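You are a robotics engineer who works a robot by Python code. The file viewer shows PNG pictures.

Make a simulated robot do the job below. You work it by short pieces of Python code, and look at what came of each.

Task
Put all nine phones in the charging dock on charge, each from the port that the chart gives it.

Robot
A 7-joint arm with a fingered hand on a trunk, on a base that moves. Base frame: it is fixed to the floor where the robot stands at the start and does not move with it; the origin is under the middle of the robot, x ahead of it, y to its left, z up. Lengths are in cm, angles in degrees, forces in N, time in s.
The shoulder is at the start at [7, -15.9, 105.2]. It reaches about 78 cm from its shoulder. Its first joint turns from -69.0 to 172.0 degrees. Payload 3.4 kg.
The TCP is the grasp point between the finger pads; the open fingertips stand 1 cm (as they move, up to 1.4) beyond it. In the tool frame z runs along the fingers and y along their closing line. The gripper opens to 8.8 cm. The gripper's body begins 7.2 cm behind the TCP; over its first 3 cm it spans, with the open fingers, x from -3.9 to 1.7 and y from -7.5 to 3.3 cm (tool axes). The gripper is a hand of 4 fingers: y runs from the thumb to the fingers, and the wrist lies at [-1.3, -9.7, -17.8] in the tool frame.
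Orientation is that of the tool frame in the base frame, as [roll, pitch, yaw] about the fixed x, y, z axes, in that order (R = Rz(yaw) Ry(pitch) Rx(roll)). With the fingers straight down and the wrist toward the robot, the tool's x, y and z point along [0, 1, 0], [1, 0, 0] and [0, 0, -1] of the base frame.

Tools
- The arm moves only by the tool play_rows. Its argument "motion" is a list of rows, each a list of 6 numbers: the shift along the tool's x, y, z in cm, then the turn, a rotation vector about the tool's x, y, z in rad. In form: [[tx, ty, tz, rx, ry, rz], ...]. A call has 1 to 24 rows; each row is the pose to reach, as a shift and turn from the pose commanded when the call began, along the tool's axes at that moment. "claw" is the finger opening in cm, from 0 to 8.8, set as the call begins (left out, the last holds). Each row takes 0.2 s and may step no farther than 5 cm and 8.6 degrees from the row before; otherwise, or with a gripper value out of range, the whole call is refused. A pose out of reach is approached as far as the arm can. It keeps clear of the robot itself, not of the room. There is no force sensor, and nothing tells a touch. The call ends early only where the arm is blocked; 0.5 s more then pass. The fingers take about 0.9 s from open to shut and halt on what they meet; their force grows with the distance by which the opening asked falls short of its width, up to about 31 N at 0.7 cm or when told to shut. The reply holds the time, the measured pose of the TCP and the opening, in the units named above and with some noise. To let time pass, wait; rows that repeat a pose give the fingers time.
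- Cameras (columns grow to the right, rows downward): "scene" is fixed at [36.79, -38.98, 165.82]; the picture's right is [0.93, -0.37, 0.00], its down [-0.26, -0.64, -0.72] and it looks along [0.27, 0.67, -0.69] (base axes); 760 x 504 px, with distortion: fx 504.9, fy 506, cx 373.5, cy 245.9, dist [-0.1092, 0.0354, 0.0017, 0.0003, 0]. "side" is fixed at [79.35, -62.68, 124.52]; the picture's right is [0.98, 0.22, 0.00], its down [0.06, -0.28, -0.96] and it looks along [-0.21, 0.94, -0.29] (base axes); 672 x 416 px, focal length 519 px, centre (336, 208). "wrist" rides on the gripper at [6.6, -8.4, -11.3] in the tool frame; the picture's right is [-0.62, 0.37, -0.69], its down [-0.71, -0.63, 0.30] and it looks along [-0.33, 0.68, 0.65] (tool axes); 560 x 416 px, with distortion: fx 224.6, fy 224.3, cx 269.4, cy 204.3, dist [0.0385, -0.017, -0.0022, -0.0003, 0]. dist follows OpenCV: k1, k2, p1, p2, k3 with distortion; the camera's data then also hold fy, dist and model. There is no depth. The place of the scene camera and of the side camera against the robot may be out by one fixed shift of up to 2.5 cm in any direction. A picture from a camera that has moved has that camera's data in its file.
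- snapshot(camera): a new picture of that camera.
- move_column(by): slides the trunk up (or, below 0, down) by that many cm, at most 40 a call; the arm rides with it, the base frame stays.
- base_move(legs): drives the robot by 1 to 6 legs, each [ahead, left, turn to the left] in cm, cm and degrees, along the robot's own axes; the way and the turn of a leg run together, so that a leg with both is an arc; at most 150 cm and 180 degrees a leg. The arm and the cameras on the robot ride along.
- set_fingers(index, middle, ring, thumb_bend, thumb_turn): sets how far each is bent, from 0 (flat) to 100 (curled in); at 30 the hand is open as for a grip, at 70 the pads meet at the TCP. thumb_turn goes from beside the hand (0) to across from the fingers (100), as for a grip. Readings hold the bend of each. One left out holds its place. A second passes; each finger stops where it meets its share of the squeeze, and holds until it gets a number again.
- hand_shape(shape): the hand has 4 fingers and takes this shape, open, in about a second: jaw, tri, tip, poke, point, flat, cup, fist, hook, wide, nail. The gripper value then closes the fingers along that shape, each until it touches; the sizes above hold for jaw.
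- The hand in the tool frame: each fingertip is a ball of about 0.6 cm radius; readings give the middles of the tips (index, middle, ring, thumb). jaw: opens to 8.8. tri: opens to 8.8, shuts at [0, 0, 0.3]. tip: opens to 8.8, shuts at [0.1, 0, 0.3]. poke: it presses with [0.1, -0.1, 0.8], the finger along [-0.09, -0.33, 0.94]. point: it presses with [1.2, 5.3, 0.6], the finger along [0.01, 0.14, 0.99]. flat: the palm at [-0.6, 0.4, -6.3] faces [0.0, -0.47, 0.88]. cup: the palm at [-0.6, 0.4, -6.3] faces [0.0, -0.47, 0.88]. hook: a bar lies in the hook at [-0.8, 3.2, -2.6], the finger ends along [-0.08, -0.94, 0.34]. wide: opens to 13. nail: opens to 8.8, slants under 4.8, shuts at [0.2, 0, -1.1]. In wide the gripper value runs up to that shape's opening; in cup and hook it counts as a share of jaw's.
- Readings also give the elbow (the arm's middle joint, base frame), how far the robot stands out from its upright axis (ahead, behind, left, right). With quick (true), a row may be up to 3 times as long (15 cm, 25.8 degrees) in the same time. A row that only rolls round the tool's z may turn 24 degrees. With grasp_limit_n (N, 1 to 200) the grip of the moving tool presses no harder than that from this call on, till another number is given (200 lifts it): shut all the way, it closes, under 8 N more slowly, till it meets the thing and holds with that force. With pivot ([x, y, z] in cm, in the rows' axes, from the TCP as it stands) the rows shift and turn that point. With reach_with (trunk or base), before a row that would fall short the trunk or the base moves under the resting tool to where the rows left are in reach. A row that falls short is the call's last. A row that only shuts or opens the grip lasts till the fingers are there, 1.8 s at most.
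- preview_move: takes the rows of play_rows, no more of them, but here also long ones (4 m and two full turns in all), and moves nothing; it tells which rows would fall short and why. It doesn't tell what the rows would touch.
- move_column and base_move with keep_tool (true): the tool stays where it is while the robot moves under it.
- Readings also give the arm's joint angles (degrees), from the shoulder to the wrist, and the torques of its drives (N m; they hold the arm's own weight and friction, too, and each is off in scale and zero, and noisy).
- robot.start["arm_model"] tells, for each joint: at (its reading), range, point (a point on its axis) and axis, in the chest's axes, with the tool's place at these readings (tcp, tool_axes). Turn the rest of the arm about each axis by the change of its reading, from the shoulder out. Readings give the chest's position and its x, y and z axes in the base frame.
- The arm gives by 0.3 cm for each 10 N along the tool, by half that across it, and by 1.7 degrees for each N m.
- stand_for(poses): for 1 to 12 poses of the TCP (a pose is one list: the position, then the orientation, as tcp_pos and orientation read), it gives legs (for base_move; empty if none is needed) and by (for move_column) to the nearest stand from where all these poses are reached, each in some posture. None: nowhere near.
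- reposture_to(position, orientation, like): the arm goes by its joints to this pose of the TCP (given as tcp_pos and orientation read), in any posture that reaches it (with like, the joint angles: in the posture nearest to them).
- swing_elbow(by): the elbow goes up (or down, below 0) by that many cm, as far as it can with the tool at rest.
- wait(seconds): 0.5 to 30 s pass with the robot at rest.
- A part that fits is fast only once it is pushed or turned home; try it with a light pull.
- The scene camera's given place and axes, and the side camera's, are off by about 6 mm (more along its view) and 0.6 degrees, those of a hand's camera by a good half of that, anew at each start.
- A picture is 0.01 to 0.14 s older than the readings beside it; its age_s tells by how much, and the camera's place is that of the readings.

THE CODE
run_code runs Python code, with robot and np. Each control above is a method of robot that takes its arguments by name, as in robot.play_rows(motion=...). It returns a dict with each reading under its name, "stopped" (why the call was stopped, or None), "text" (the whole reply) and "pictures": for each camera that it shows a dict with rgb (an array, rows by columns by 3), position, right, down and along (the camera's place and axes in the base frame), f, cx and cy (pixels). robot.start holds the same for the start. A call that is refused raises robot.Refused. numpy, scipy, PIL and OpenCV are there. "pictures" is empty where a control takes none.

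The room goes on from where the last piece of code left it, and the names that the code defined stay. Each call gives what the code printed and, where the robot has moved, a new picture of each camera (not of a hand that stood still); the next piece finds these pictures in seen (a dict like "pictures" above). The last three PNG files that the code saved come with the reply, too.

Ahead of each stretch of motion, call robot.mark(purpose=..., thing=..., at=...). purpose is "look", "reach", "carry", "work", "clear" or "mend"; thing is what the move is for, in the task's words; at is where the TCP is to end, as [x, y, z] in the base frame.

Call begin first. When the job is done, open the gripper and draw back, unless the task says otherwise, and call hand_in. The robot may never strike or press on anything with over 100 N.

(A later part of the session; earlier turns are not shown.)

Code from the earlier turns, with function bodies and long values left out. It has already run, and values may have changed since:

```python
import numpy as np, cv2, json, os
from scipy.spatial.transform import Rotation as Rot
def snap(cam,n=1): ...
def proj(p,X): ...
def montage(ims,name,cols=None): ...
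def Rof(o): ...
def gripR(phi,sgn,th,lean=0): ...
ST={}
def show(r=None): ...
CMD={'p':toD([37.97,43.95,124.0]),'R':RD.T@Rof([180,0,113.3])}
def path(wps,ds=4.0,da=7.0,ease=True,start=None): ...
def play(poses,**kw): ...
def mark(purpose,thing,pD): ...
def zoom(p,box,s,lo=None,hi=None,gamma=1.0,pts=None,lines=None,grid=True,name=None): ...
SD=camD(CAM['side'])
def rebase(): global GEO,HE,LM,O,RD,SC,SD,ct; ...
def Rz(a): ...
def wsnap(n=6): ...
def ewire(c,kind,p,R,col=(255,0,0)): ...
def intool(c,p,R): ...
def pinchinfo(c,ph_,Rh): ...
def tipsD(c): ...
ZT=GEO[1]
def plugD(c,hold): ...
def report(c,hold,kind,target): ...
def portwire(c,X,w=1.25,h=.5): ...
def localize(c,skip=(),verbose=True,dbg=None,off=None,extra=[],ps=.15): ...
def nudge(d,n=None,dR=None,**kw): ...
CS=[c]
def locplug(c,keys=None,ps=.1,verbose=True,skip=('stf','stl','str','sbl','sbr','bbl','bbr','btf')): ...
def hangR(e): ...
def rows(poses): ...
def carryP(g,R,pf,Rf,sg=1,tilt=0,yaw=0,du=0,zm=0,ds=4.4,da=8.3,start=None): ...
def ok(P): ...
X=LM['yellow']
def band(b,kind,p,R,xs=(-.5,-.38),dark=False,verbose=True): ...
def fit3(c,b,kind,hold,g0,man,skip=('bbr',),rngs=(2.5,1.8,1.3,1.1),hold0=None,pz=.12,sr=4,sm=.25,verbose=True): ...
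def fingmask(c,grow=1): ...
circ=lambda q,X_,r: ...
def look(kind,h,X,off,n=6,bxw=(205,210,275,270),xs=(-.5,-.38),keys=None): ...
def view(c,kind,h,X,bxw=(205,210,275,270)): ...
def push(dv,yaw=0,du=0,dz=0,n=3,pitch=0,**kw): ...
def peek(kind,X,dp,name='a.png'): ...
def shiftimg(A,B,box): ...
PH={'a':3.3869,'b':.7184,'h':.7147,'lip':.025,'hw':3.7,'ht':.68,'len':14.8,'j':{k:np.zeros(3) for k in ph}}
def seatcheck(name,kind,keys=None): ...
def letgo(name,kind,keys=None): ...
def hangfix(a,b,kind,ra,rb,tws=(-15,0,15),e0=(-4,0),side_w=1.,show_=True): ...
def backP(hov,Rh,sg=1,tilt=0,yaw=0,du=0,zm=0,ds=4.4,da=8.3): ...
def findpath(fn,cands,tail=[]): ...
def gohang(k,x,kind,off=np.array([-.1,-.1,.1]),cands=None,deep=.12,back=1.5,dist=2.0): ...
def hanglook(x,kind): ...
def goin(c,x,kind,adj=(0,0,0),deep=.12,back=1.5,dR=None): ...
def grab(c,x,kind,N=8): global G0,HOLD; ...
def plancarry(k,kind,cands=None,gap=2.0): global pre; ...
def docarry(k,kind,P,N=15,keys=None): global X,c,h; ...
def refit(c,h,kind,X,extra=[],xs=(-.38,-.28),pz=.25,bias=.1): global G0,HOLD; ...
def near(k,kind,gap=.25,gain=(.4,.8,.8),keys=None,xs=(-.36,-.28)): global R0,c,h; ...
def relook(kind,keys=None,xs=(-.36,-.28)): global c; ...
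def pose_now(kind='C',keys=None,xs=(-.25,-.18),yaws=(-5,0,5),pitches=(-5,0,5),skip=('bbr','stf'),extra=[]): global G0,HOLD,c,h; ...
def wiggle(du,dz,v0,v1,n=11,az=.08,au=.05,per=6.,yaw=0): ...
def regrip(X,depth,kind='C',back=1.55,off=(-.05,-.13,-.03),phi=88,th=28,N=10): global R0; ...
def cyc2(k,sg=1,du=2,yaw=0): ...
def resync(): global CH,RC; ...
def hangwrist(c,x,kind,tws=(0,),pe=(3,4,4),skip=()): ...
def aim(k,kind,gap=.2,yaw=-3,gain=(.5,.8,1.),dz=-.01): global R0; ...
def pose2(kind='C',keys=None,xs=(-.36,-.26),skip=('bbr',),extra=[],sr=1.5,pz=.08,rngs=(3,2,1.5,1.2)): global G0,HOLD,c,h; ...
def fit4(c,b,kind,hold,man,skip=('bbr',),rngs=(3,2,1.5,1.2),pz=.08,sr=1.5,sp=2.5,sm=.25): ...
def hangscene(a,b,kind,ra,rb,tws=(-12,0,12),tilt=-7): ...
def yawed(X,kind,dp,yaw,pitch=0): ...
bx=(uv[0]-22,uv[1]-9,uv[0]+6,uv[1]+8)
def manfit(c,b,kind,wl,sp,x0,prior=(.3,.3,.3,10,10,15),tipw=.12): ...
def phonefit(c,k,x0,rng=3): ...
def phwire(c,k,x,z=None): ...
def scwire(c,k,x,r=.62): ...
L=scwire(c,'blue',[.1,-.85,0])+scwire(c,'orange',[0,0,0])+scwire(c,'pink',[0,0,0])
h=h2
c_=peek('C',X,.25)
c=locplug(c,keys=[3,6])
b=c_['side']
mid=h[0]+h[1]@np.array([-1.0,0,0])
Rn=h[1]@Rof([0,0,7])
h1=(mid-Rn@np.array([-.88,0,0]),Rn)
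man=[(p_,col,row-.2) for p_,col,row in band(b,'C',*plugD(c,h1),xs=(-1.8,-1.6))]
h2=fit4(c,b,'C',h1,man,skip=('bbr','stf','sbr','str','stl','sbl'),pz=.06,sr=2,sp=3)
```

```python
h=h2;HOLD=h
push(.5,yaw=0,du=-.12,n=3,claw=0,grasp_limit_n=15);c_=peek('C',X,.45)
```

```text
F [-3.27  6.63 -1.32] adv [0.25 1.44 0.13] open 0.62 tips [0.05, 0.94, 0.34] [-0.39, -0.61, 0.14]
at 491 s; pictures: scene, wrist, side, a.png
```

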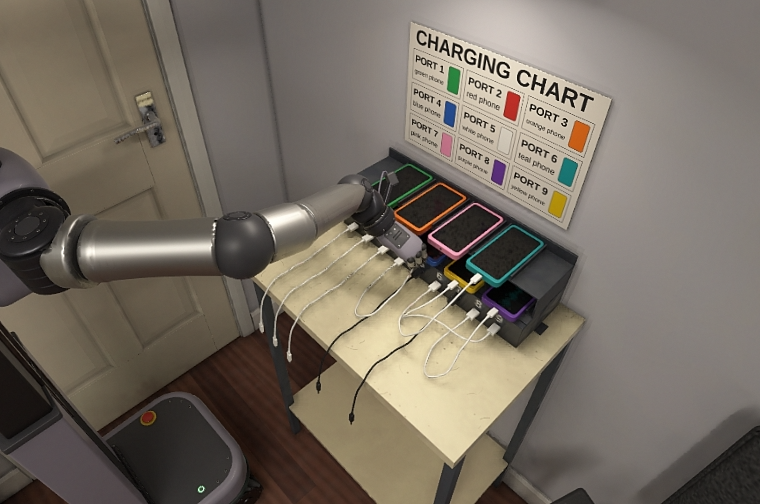

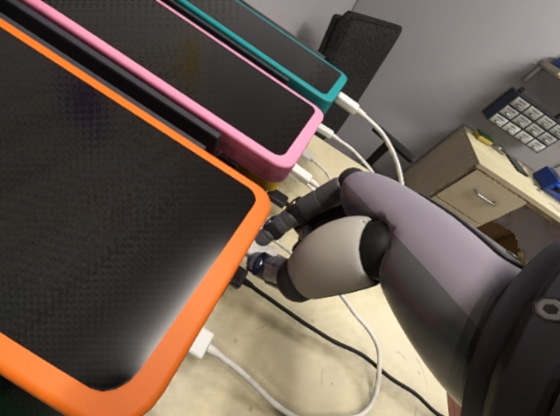

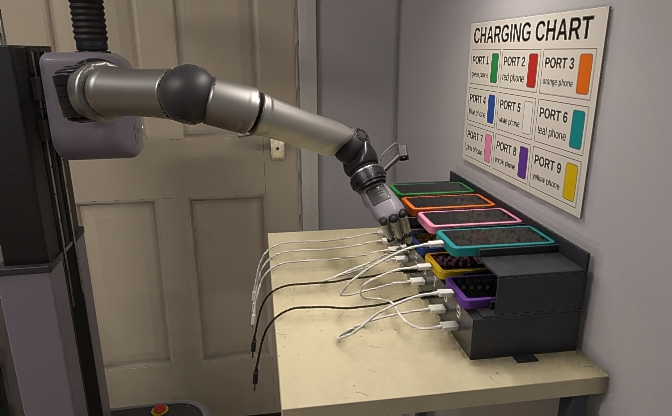

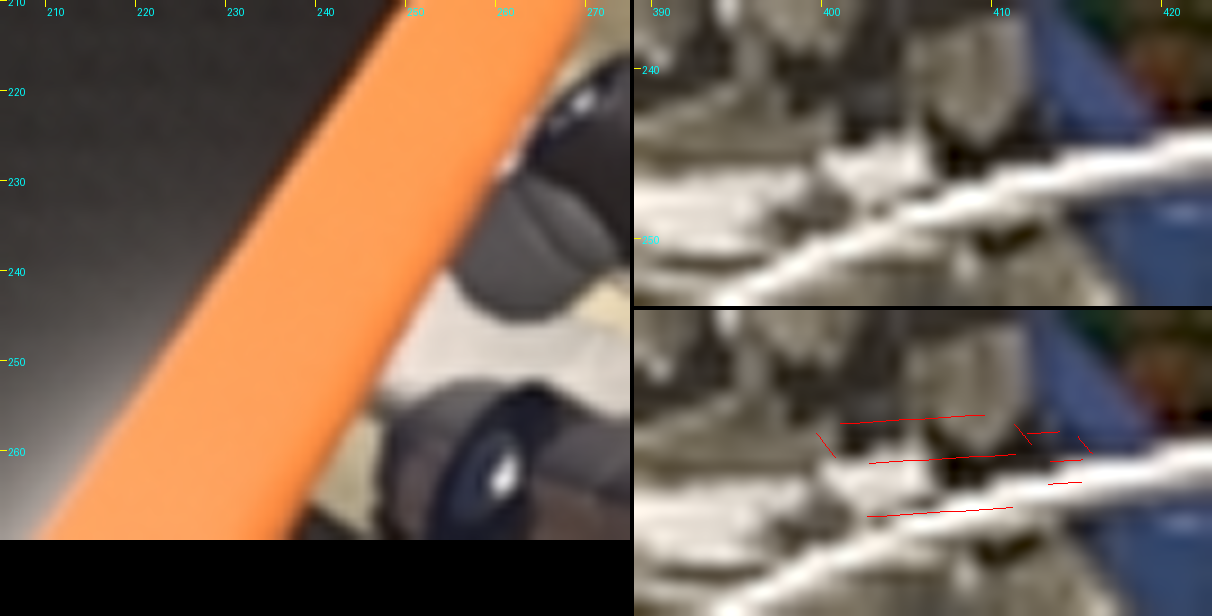

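```python
c=localize(wsnap(8),off=c['off']+[.3,-.2,0]);c=locplug(c,keys=[3,6]);b=dict(SD);s=snap('side',14);b['avg']=s['avg'];b['rgb']=s['rgb'];b.pop('_f32',None);c['side']=b
print(tipsD(c)+[0,0,ZT])
T_=[zoom(c,(238,225,288,268),12,lo=100,hi=255),zoom(b,bx,21,gamma=.9)]
for yw in(8,16):
    Hw=yawed(X+[.07,0,0],'C',.3,yw);T_+=[zoom(c,(238,225,288,268),12,lines=ewire(c,'C',*Hw),grid=False),zoom(b,bx,21,gamma=.9,lines=ewire(b,'C',*Hw),grid=False)]
montage(T_,'a.png',2)
```

```text
loc +- [0.01 0.01 0.01] pts 0/1 edges 44/44 | tcp [ 0.15 -1.12 92.37] off [ 0.33 -0.37 -0.27] [-0.01 -0.46 -0.31]
with plugs 0 shift [-0.  0.  0.] +- [0.01 0.01 0.01] off [ 0.33 -0.38 -0.27]
[[ 1.08 -0.94 92.06]
 [-0.46 -1.43 92.1 ]]
at 491 s; pictures: a.png
```

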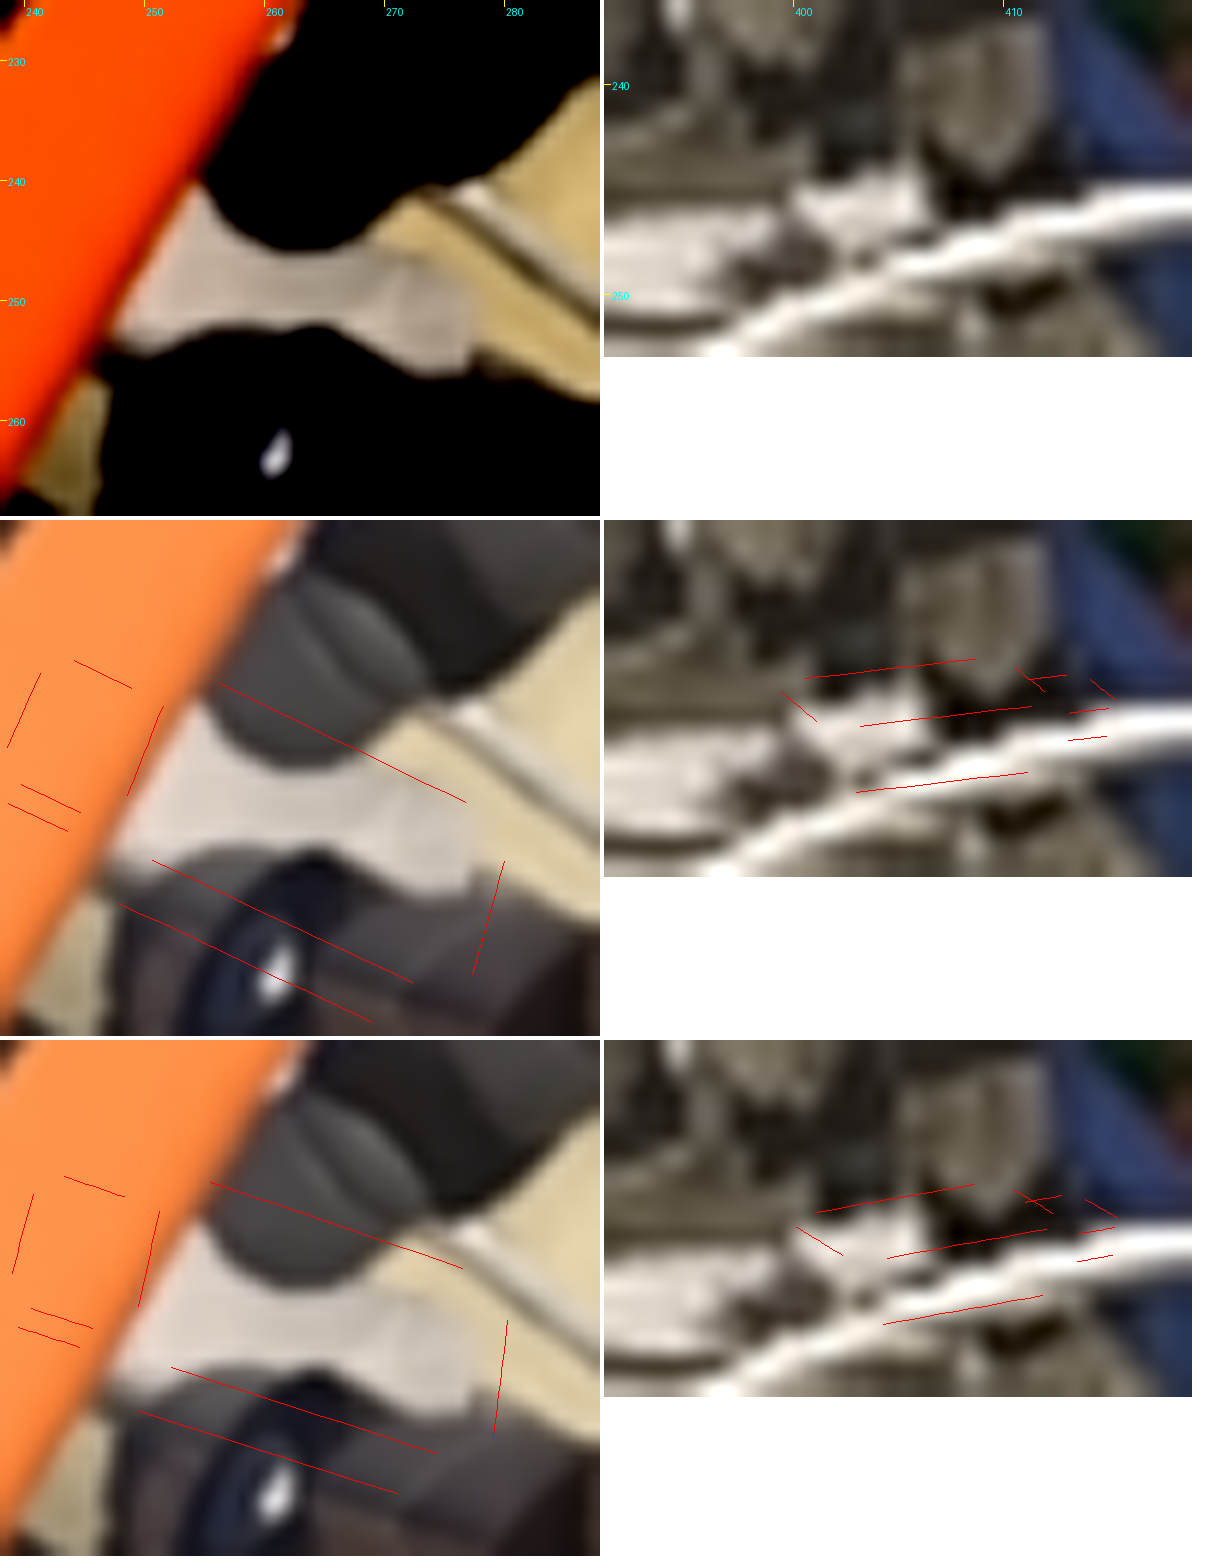

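```python
push(.3,yaw=0,du=-.5,dz=.1,n=4);c_=peek('C',X,.55)
```

```text
F [-6.5  11.8   0.33] adv [-0.15  1.48  0.28] open 0.77 tips [0.15, 1.07, 0.36] [-0.12, -0.46, -0.08]
at 492 s; pictures: scene, wrist, side, a.png
```

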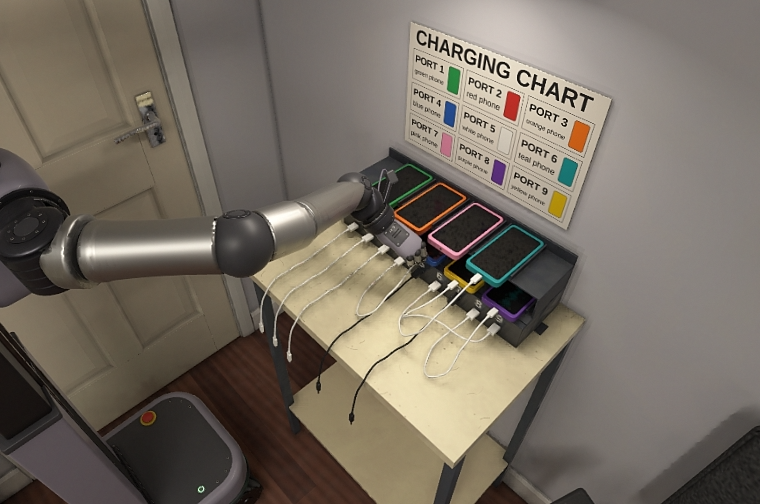

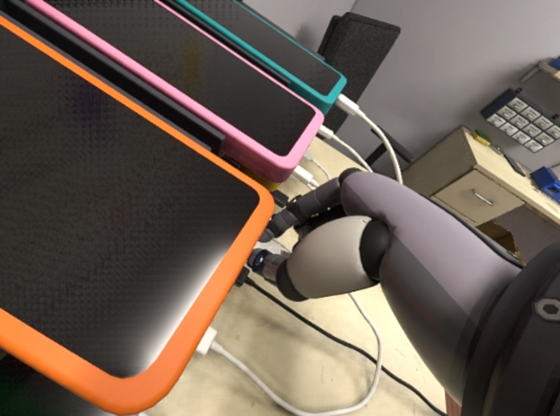

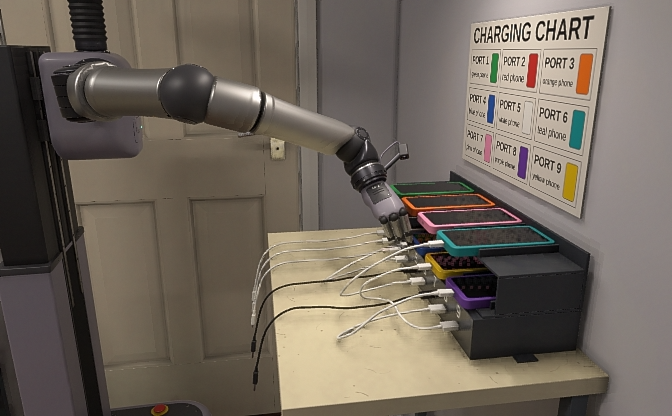

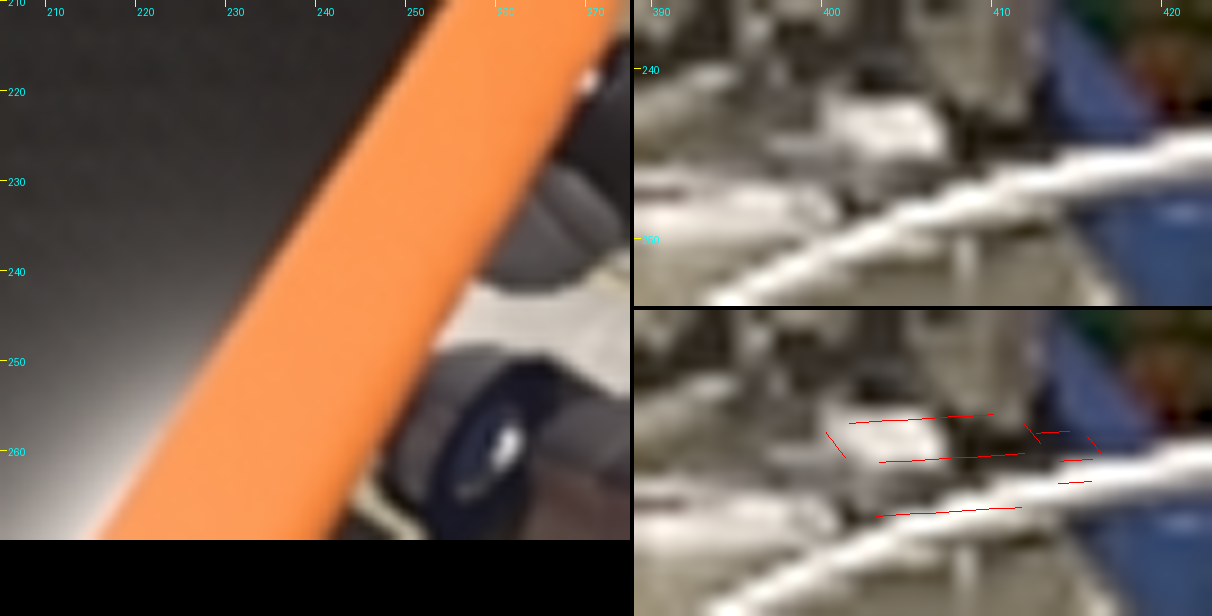

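```python
c=localize(wsnap(8),off=c['off']+[.1,-.25,0]);c=locplug(c,keys=[3,6]);b=dict(SD);s=snap('side',14);b['avg']=s['avg'];b['rgb']=s['rgb'];b.pop('_f32',None);c['side']=b
print(tipsD(c)+[0,0,ZT])
T_=[zoom(c,(243,222,293,265),12,lo=100,hi=255),zoom(b,bx,21,gamma=.9)]
for yw in(3,):
    Hw=yawed(X+[.0,0,0],'C',.66,yw);T_+=[zoom(c,(243,222,293,265),12,lines=ewire(c,'C',*Hw),grid=False),zoom(b,bx,21,gamma=.9,lines=ewire(b,'C',*Hw),grid=False)]
montage(T_,'a.png',2)
```

```text
loc +- [0.01 0.01 0.02] pts 1/1 edges 44/44 | tcp [-0.14 -1.02 92.57] off [ 0.54 -0.57 -0.17] [-0.3  -0.52 -0.48]
with plugs 1 shift [-0.  0. -0.] +- [0.01 0.01 0.01] off [ 0.54 -0.57 -0.17]
[[ 0.92 -0.73 92.28]
 [-0.6  -1.17 92.61]]
at 492 s; pictures: a.png
```

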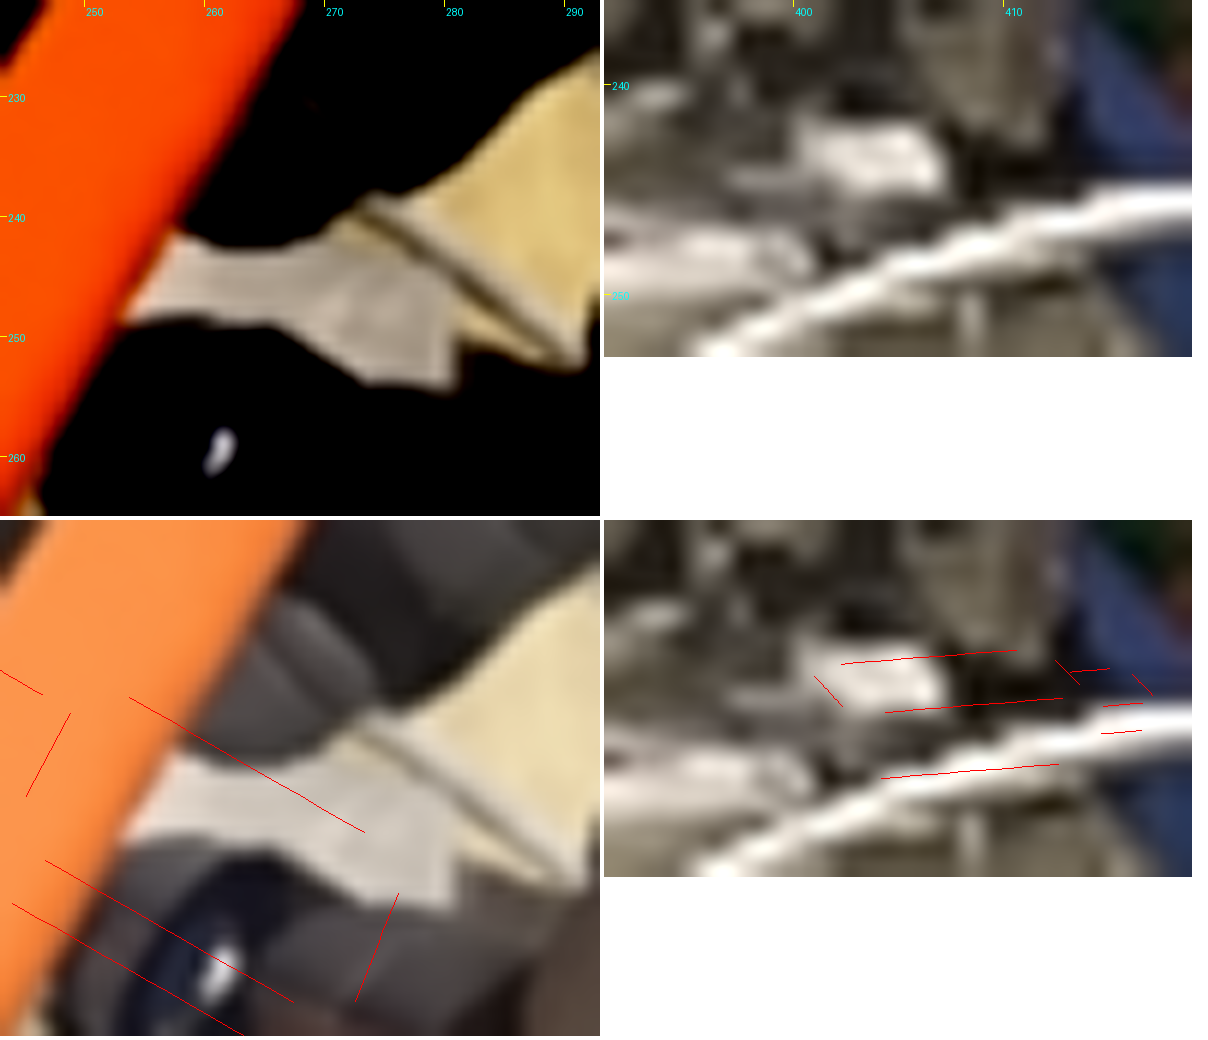

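```python
p,R=manfit(c,b,'C',[('btr',(272,242.5)),('btr',(279.5,245.2)),('btb',(280.7,247)),('btb',(280.4,254))],[((-2.13,.56,.3),(400.2,241.6),.5),((-2.13,-.56,.3),(402.6,245.0),.5)],np.array([0,.3,0,0,5,15]),prior=(.15,.3,.08,5,10,15),tipw=.15)
montage([zoom(b,bx,26,gamma=.9,lines=ewire(b,'C',p,R)+[portwire(b,X,.97,.35)]),zoom(c,(243,222,293,265),12,lines=ewire(c,'C',p,R))],'a.png',2)
```

```text
tip,rpy [-0.11  0.4   0.    8.09  5.92 11.96] +- [0.11 0.05 0.08 6.29 2.06 2.72] res [-0.08  0.16 -1.    0.93 -0.55  0.58  0.35 -0.32  0.17] tips [[-0.66 -0.78  0.05]
 [-0.8   0.83  0.14]]
at 492 s; pictures: a.png
```

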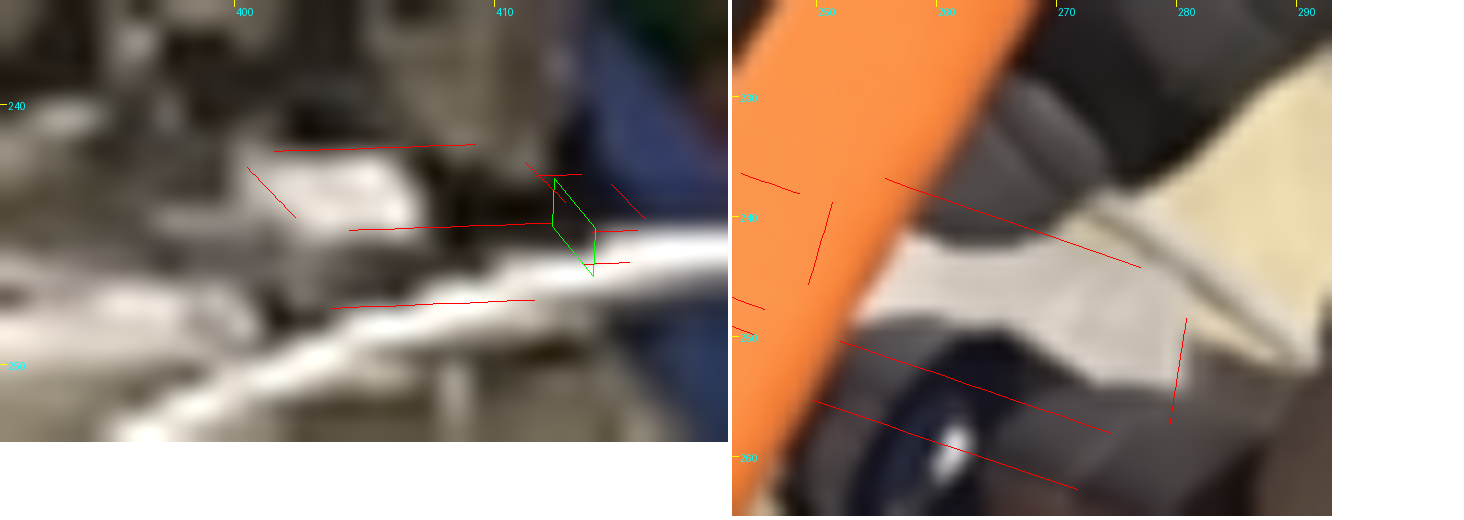

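```python
Rg=gripR(90,1,27);tg=X+[0.08,.4-.66-1.55,0.05];off=np.array([.02,.05,-.24]);g=tg-Rg@np.array([.07,-.08,.3])-off
print(g,CMD['p'],np.degrees(Rot.from_matrix(Rg@CMD['R'].T).as_rotvec()))
mark('mend','USB-C plug in the blue phone, gripped further back',g)
push(-.5,du=.45,dz=-.1,n=2)
play(path([(g,Rg)],ds=.5,da=2.5),claw=2.0,grasp_limit_n=12);show()
c=localize(wsnap(8),off=off);c=locplug(c,keys=[3,6]);b=dict(SD);s=snap('side',14);b['avg']=s['avg'];b['rgb']=s['rgb'];b.pop('_f32',None);c['side']=b
print(tipsD(c)+[0,0,ZT],tg)
Hw=yawed(X,'C',.4,5)
montage([zoom(c,(215,210,285,275),9,lines=ewire(c,'C',*Hw)),zoom(b,bx,21,gamma=.9,lines=ewire(b,'C',*Hw))],'a.png',2)
```

```text
[ 0.14 -2.06 92.72] [-0.68 -0.45 92.74] [ 3.33 -1.84 -0.88]
F [-2.05  6.64  1.17] adv [-0.09  1.38  0.28] open 0.63 tips [0.08, 0.79, 0.34] [0.2, -0.87, 0.18]
t 494.7 tcpD [ 0.19 -1.94 92.58] ori [179.8, -27.0, 21.5] open 2.23 stopped None 
 q [95.8, 53.9, 62.4, 78.7, 50.2, 70.3, -38.6] tau [12.84, -0.54, 4.77, -1.6, -0.44, 0.08, -0.16] 
 tips [[0.1, 1.57, 0.23], [-0.69, -0.34, -4.4], [-2.1, -0.59, -4.75], [-0.02, -1.59, 0.18]] bend [61.0, 96.0, 96.0, 61.0, 100.0] elbow [ -1.16 -37.16 118.23] chest [-0.93, 33.56, 117.62]
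loc +- [0.01 0.01 0.02] pts 0/1 edges 40/41 | tcp [ 0.11 -1.97 92.42] off [-0.03  0.09 -0.3 ] [ 0.13 -0.27 -0.03]
with plugs 7 shift [-0.  0. -0.] +- [0.01 0.01 0.01] off [-0.02  0.09 -0.3 ]
[[ 1.68 -1.78 92.27]
 [-1.48 -1.91 92.24]] [ 0.08 -1.81 92.25]
at 495 s; pictures: scene, wrist, side, a.png
```

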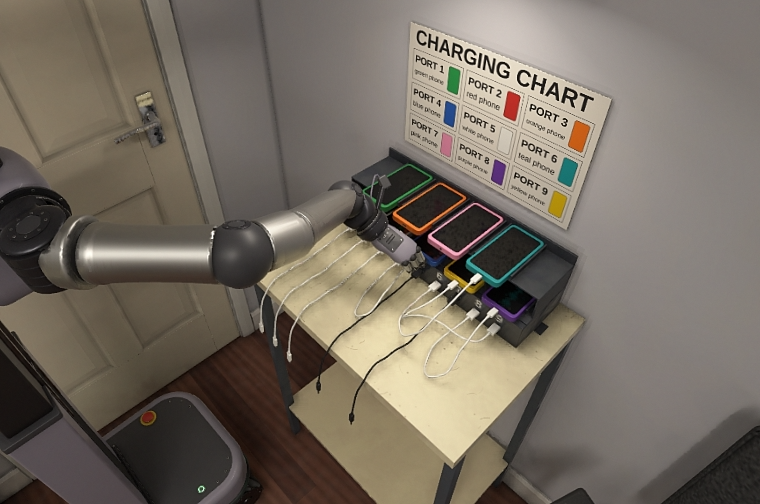

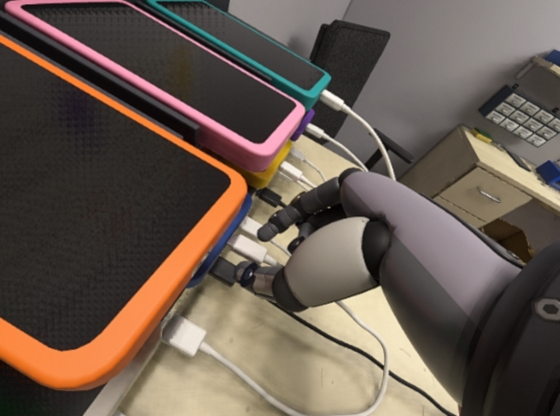

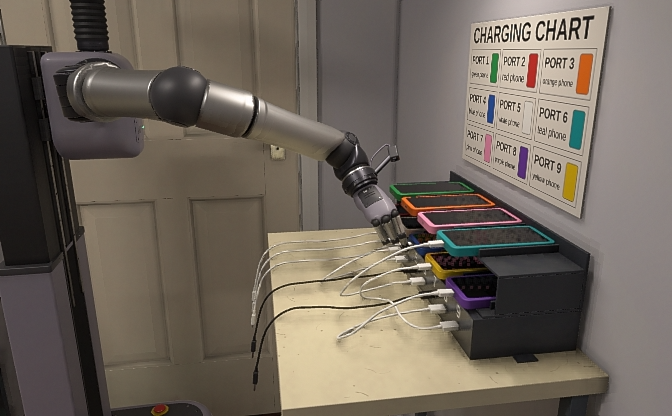

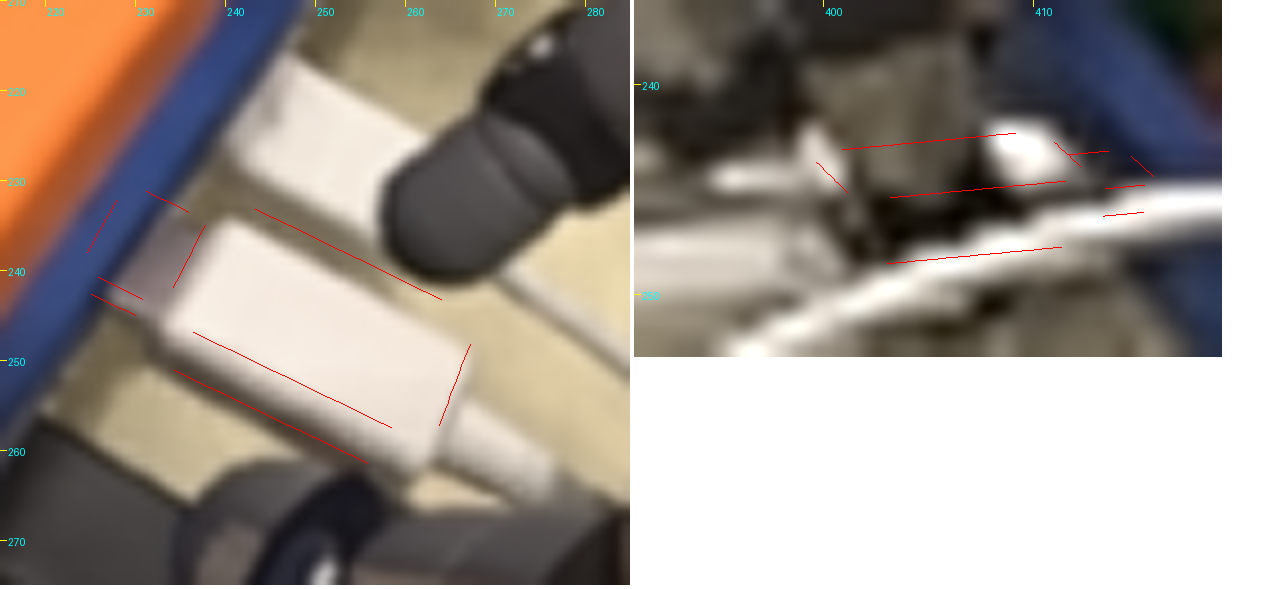

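```python
Hw=yawed(X+[-.12,0,0],'C',.36,0);h1=intool(c,*Hw)
man=[(p_,col,row-.2) for p_,col,row in band(b,'C',*Hw,xs=(-.36,-.26))]
h=fit4(c,b,'C',h1,man,skip=('bbr','stf','sbr'),pz=.05,sr=2,sp=3);report(c,h,'C',X);print(pinchinfo(c,*h));view(c,'C',h,X,bxw=(215,215,285,275))
```

```text
band x -0.36 col 409.3 centre off 0.10 width 2.70 hi 232
band x -0.26 col 409.9 centre off 0.15 width 2.40 hi 233
d [-0.   -0.08 -0.03 -0.26 -2.54  2.7 ] side [ 0.06 -0.02] [('btl', -0.1), ('btl', 0.1), ('btl', 0.2), ('bbl', -1.1), ('bbl', -0.9), ('stl', 0.0), ('sbl', -0.1), ('btr', 0.4), ('btr', 0.1), ('btr', 0.1), ('btf', -0.0), ('btf', 0.3), ('btb', -0.1), ('btb', -0.1)]
tip-target [-0.14  0.36  0.06] roll,pitch(down+),yaw [-0.32 -2.53  2.7 ]
[[-1.56 -1.73  0.1 ]
 [-1.54  1.44  0.09]]
at 495 s; pictures: a.png
```

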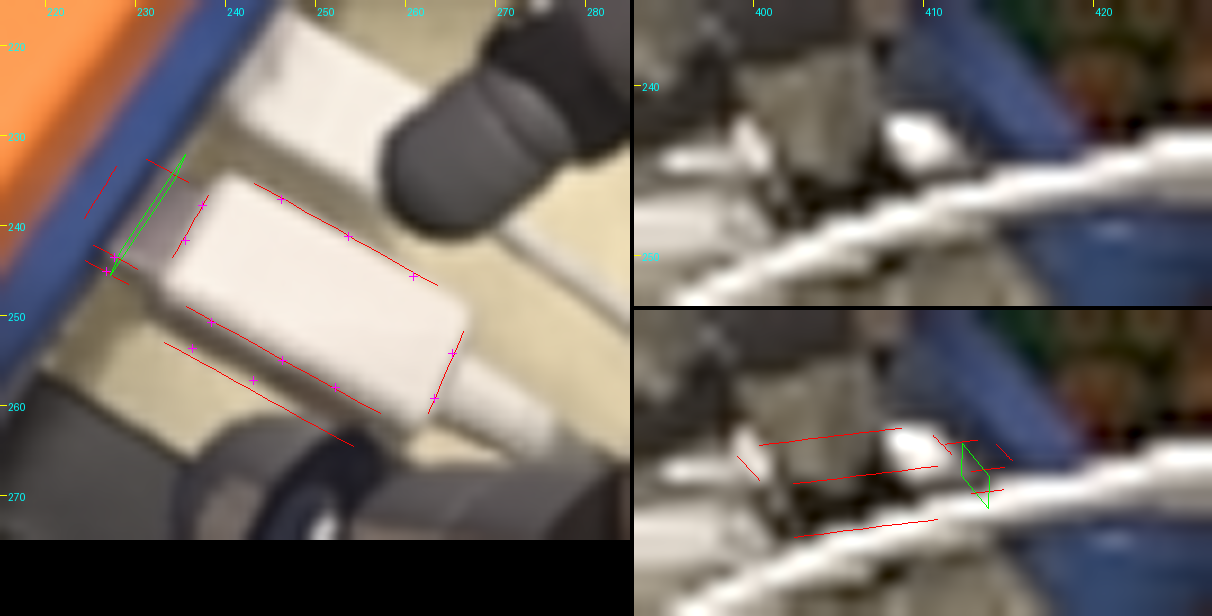

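```python
L=phwire(c,'blue',[-.1,0,0])+phwire(c,'blue',[-.1,.2,0])+phwire(c,'yellow',[0,0,0])+phwire(c,'orange',[0,0,0])
b0=CS[-3]['side']
bx2=(396,228,446,262)
montage([zoom(c,(175,165,280,300),6,lines=L,gamma=.7),zoom(b,bx2,12,gamma=.7,lines=phwire(b,'blue',[0,0,0])),zoom(b0,bx2,12,gamma=.7,lines=phwire(b,'blue',[0,0,0]))],'a.png',2)
```

```text
at 495 s; pictures: a.png
```

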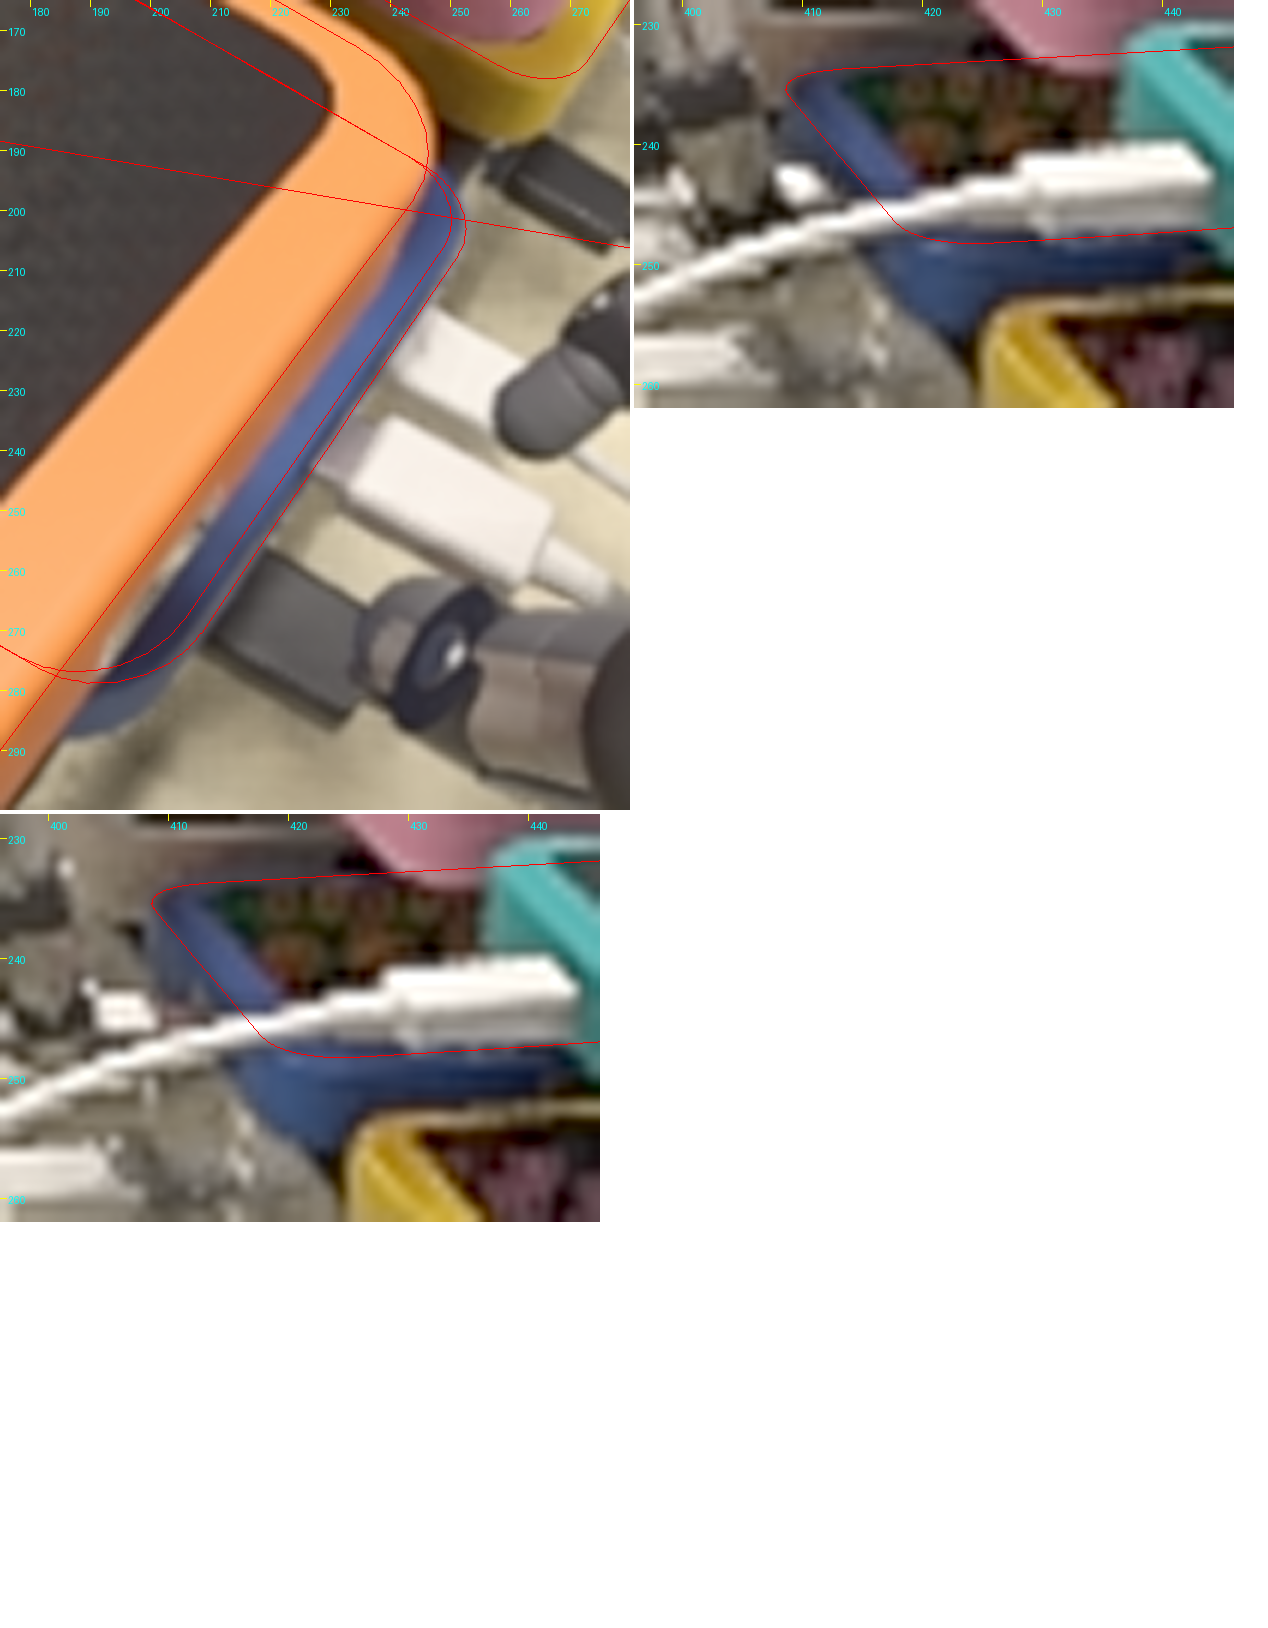

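```python
XB=X+[-.14,.1,0];X=XB
mark('work','USB-C plug into the blue phone',CMD['p']+[-.5,.9,0])
nudge([-.2,0,-.04]);play([(CMD['p'],CMD['R'])],claw=0,grasp_limit_n=11);R0=dict(ST)
push(.55,yaw=-1,du=-.27,n=3)
def state(h1=None,dp=.3,yw=0,xs=(-.36,-.26),skip=('bbr','stf','sbr'),keys=[3,6],kind='C'):
    global c,h,b
    c=localize(wsnap(6),off=c['off']);c=locplug(c,keys=keys,verbose=False);b=dict(SD);s=snap('side',12);b['avg']=s['avg'];b['rgb']=s['rgb'];b.pop('_f32',None);c['side']=b
    Hw=yawed(X,kind,dp,yw);h1=intool(c,*Hw)
    man=[(p_,col,row-.2) for p_,col,row in band(b,kind,*Hw,xs=xs)] if xs else []
    h=fit4(c,b,kind,h1,man,skip=skip,pz=.05,sr=2,sp=3,rngs=(3.5,2.5,1.5,1.2));report(c,h,kind,X);print('pinch',pinchinfo(c,*h),'tips',tipsD(c)+[0,0,ZT]);view(c,kind,h,X,bxw=(215,215,285,275))
state(dp=.3,yw=0)
```

```text
F [-1.5   6.67 -0.63] adv [-0.03  0.19  0.16] open 0.84 tips [0.01, 0.97, 0.36] [-0.13, -0.89, 0.18]
loc +- [0.01 0.01 0.02] pts 0/1 edges 39/39 | tcp [-0.11 -1.82 92.39] off [ 0.23 -0.3  -0.29] [-0.15 -0.15 -0.2 ]
band x -0.36 col 409.5 centre off 0.15 width 2.60 hi 234
band x -0.26 col 410.0 centre off -0.00 width 2.10 hi 224
d [-0.07 -0.16  0.01  0.02 -1.7   5.05] side [-0.03  0.09] [('btl', 0.2), ('btl', -0.2), ('bbl', -1.0), ('stl', 0.1), ('btr', 0.1), ('str', 0.1), ('btf', 0.0), ('btf', 0.1), ('btb', -0.4)]
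tip-target [-0.02  0.23  0.07] roll,pitch(down+),yaw [-0.05 -1.7   5.05]
pinch [[-1.43 -0.85 -0.13]
 [-1.43  1.02 -0.03]] tips [[ 0.87 -1.67 92.08]
 [-1.   -1.84 92.17]]
at 498 s; pictures: scene, wrist, side, a.png
```

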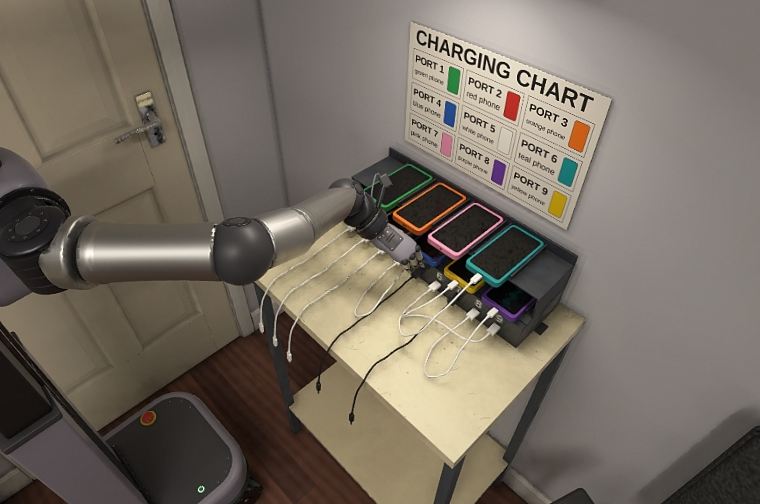

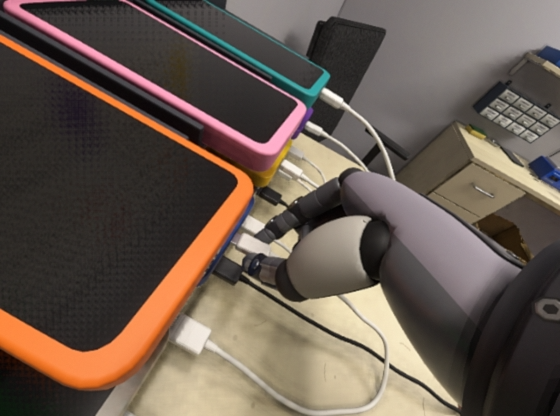

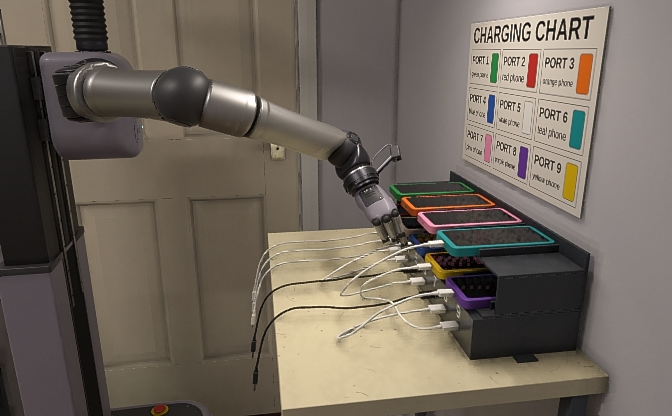

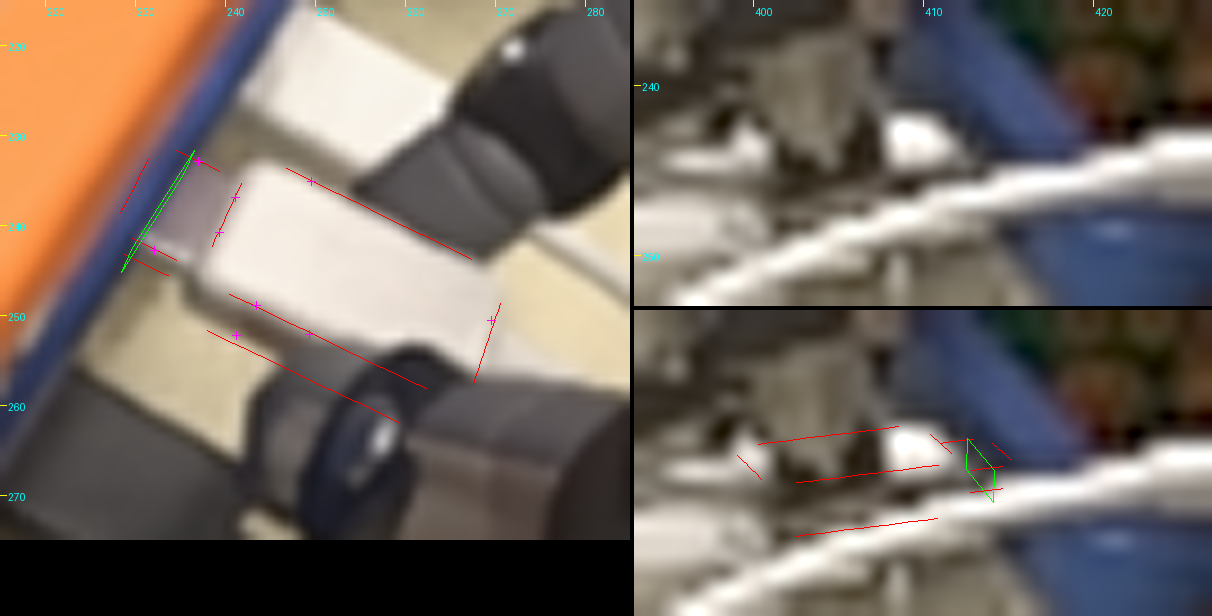

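```python
push(.42,yaw=-1.5,du=-.42,n=3,claw=0,grasp_limit_n=16);state(dp=.35,yw=0)
```

```text
F [-5.3  10.9  -0.51] adv [-0.12  0.4   0.29] open 0.85 tips [0.25, 1.08, 0.41] [-0.24, -0.56, 0.13]
loc +- [0.01 0.01 0.02] pts 0/2 edges 39/39 | tcp [-0.24 -1.64 92.43] off [ 0.52 -0.54 -0.25] [-0.   -0.22 -0.4 ]
band x -0.36 col 409.8 centre off -3.50 width 1.90 hi 68
band x -0.26 col 410.3 centre off -0.20 width 0.90 hi 123
d [-0.07 -0.15  0.12 -0.62 -0.17  5.92] side [ 3.09 -0.23] [('btl', -0.0), ('stl', 0.2), ('sbl', 0.1), ('btr', -0.2), ('str', 0.2), ('btf', -0.1), ('btf', -0.0), ('btb', 0.1)]
tip-target [-0.07  0.29  0.13] roll,pitch(down+),yaw [-0.63 -0.14  5.93]
pinch [[-1.11 -0.89 -0.14]
 [-1.42  0.82 -0.1 ]] tips [[ 0.86 -1.29 92.18]
 [-0.81 -1.77 92.2 ]]
at 499 s; pictures: scene, wrist, side, a.png
```

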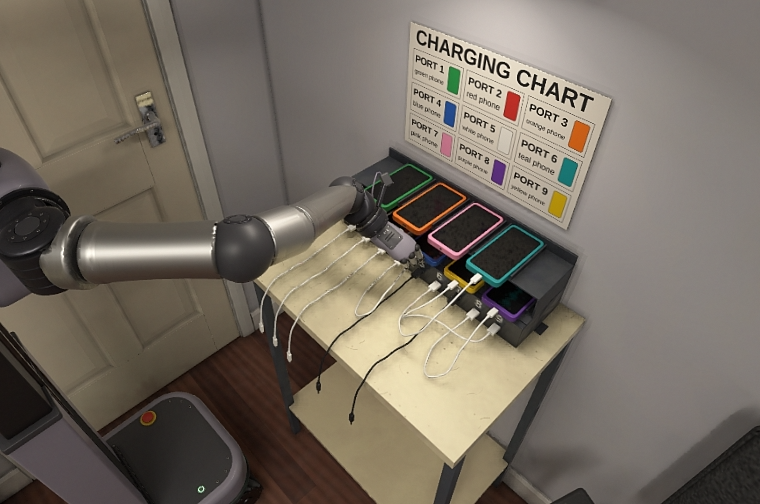

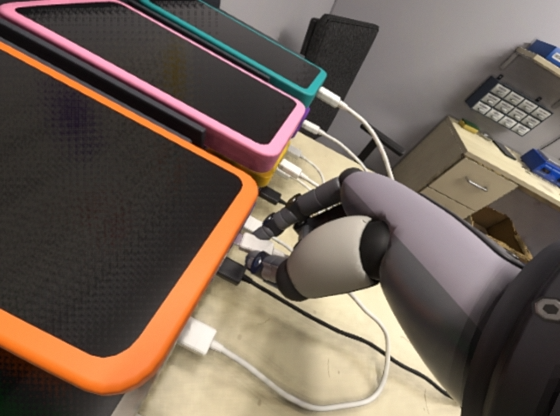

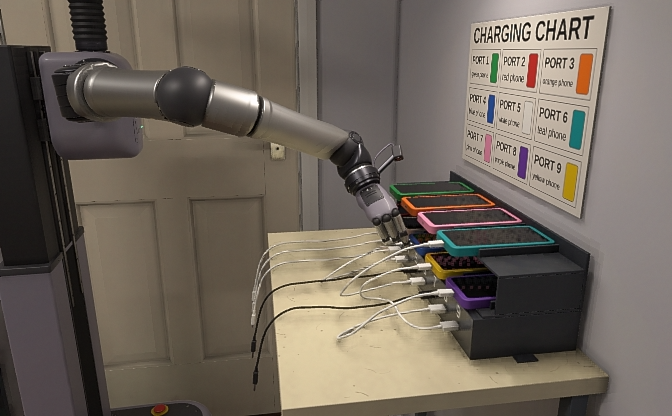

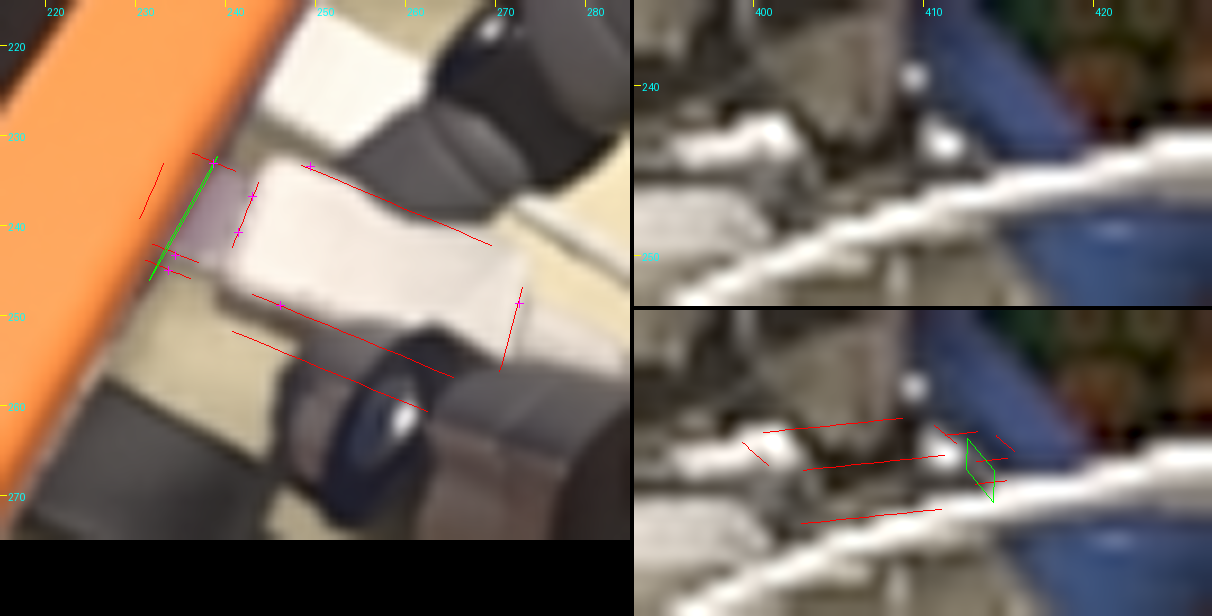

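```python
man=[(np.array([-1.9,0,.31]),400.9,243.1-.2),(np.array([-.15,-.15,.31]),411.2,243.5-.2)]
h=fit4(c,b,'C',h,man,skip=('bbr','stf','sbr'),pz=.15,sr=3,sp=6,rngs=(2,1.5,1.2));report(c,h,'C',X);print(pinchinfo(c,*h));view(c,'C',h,X,bxw=(215,215,285,275))
```

```text
d [-0.01 -0.04  0.01 -1.06  2.83 -0.19] side [ 0.29 -0.36] [('btl', 0.2), ('bbl', -1.1), ('stl', 0.1), ('sbl', 0.1), ('btr', -0.0), ('str', 0.2), ('btf', -0.0), ('btf', 0.1), ('btb', -0.1)]
tip-target [-0.02  0.28  0.03] roll,pitch(down+),yaw [-1.7   2.69  5.68]
[[-1.09 -0.84 -0.15]
 [-1.4   0.86 -0.09]]
at 499 s; pictures: a.png
```

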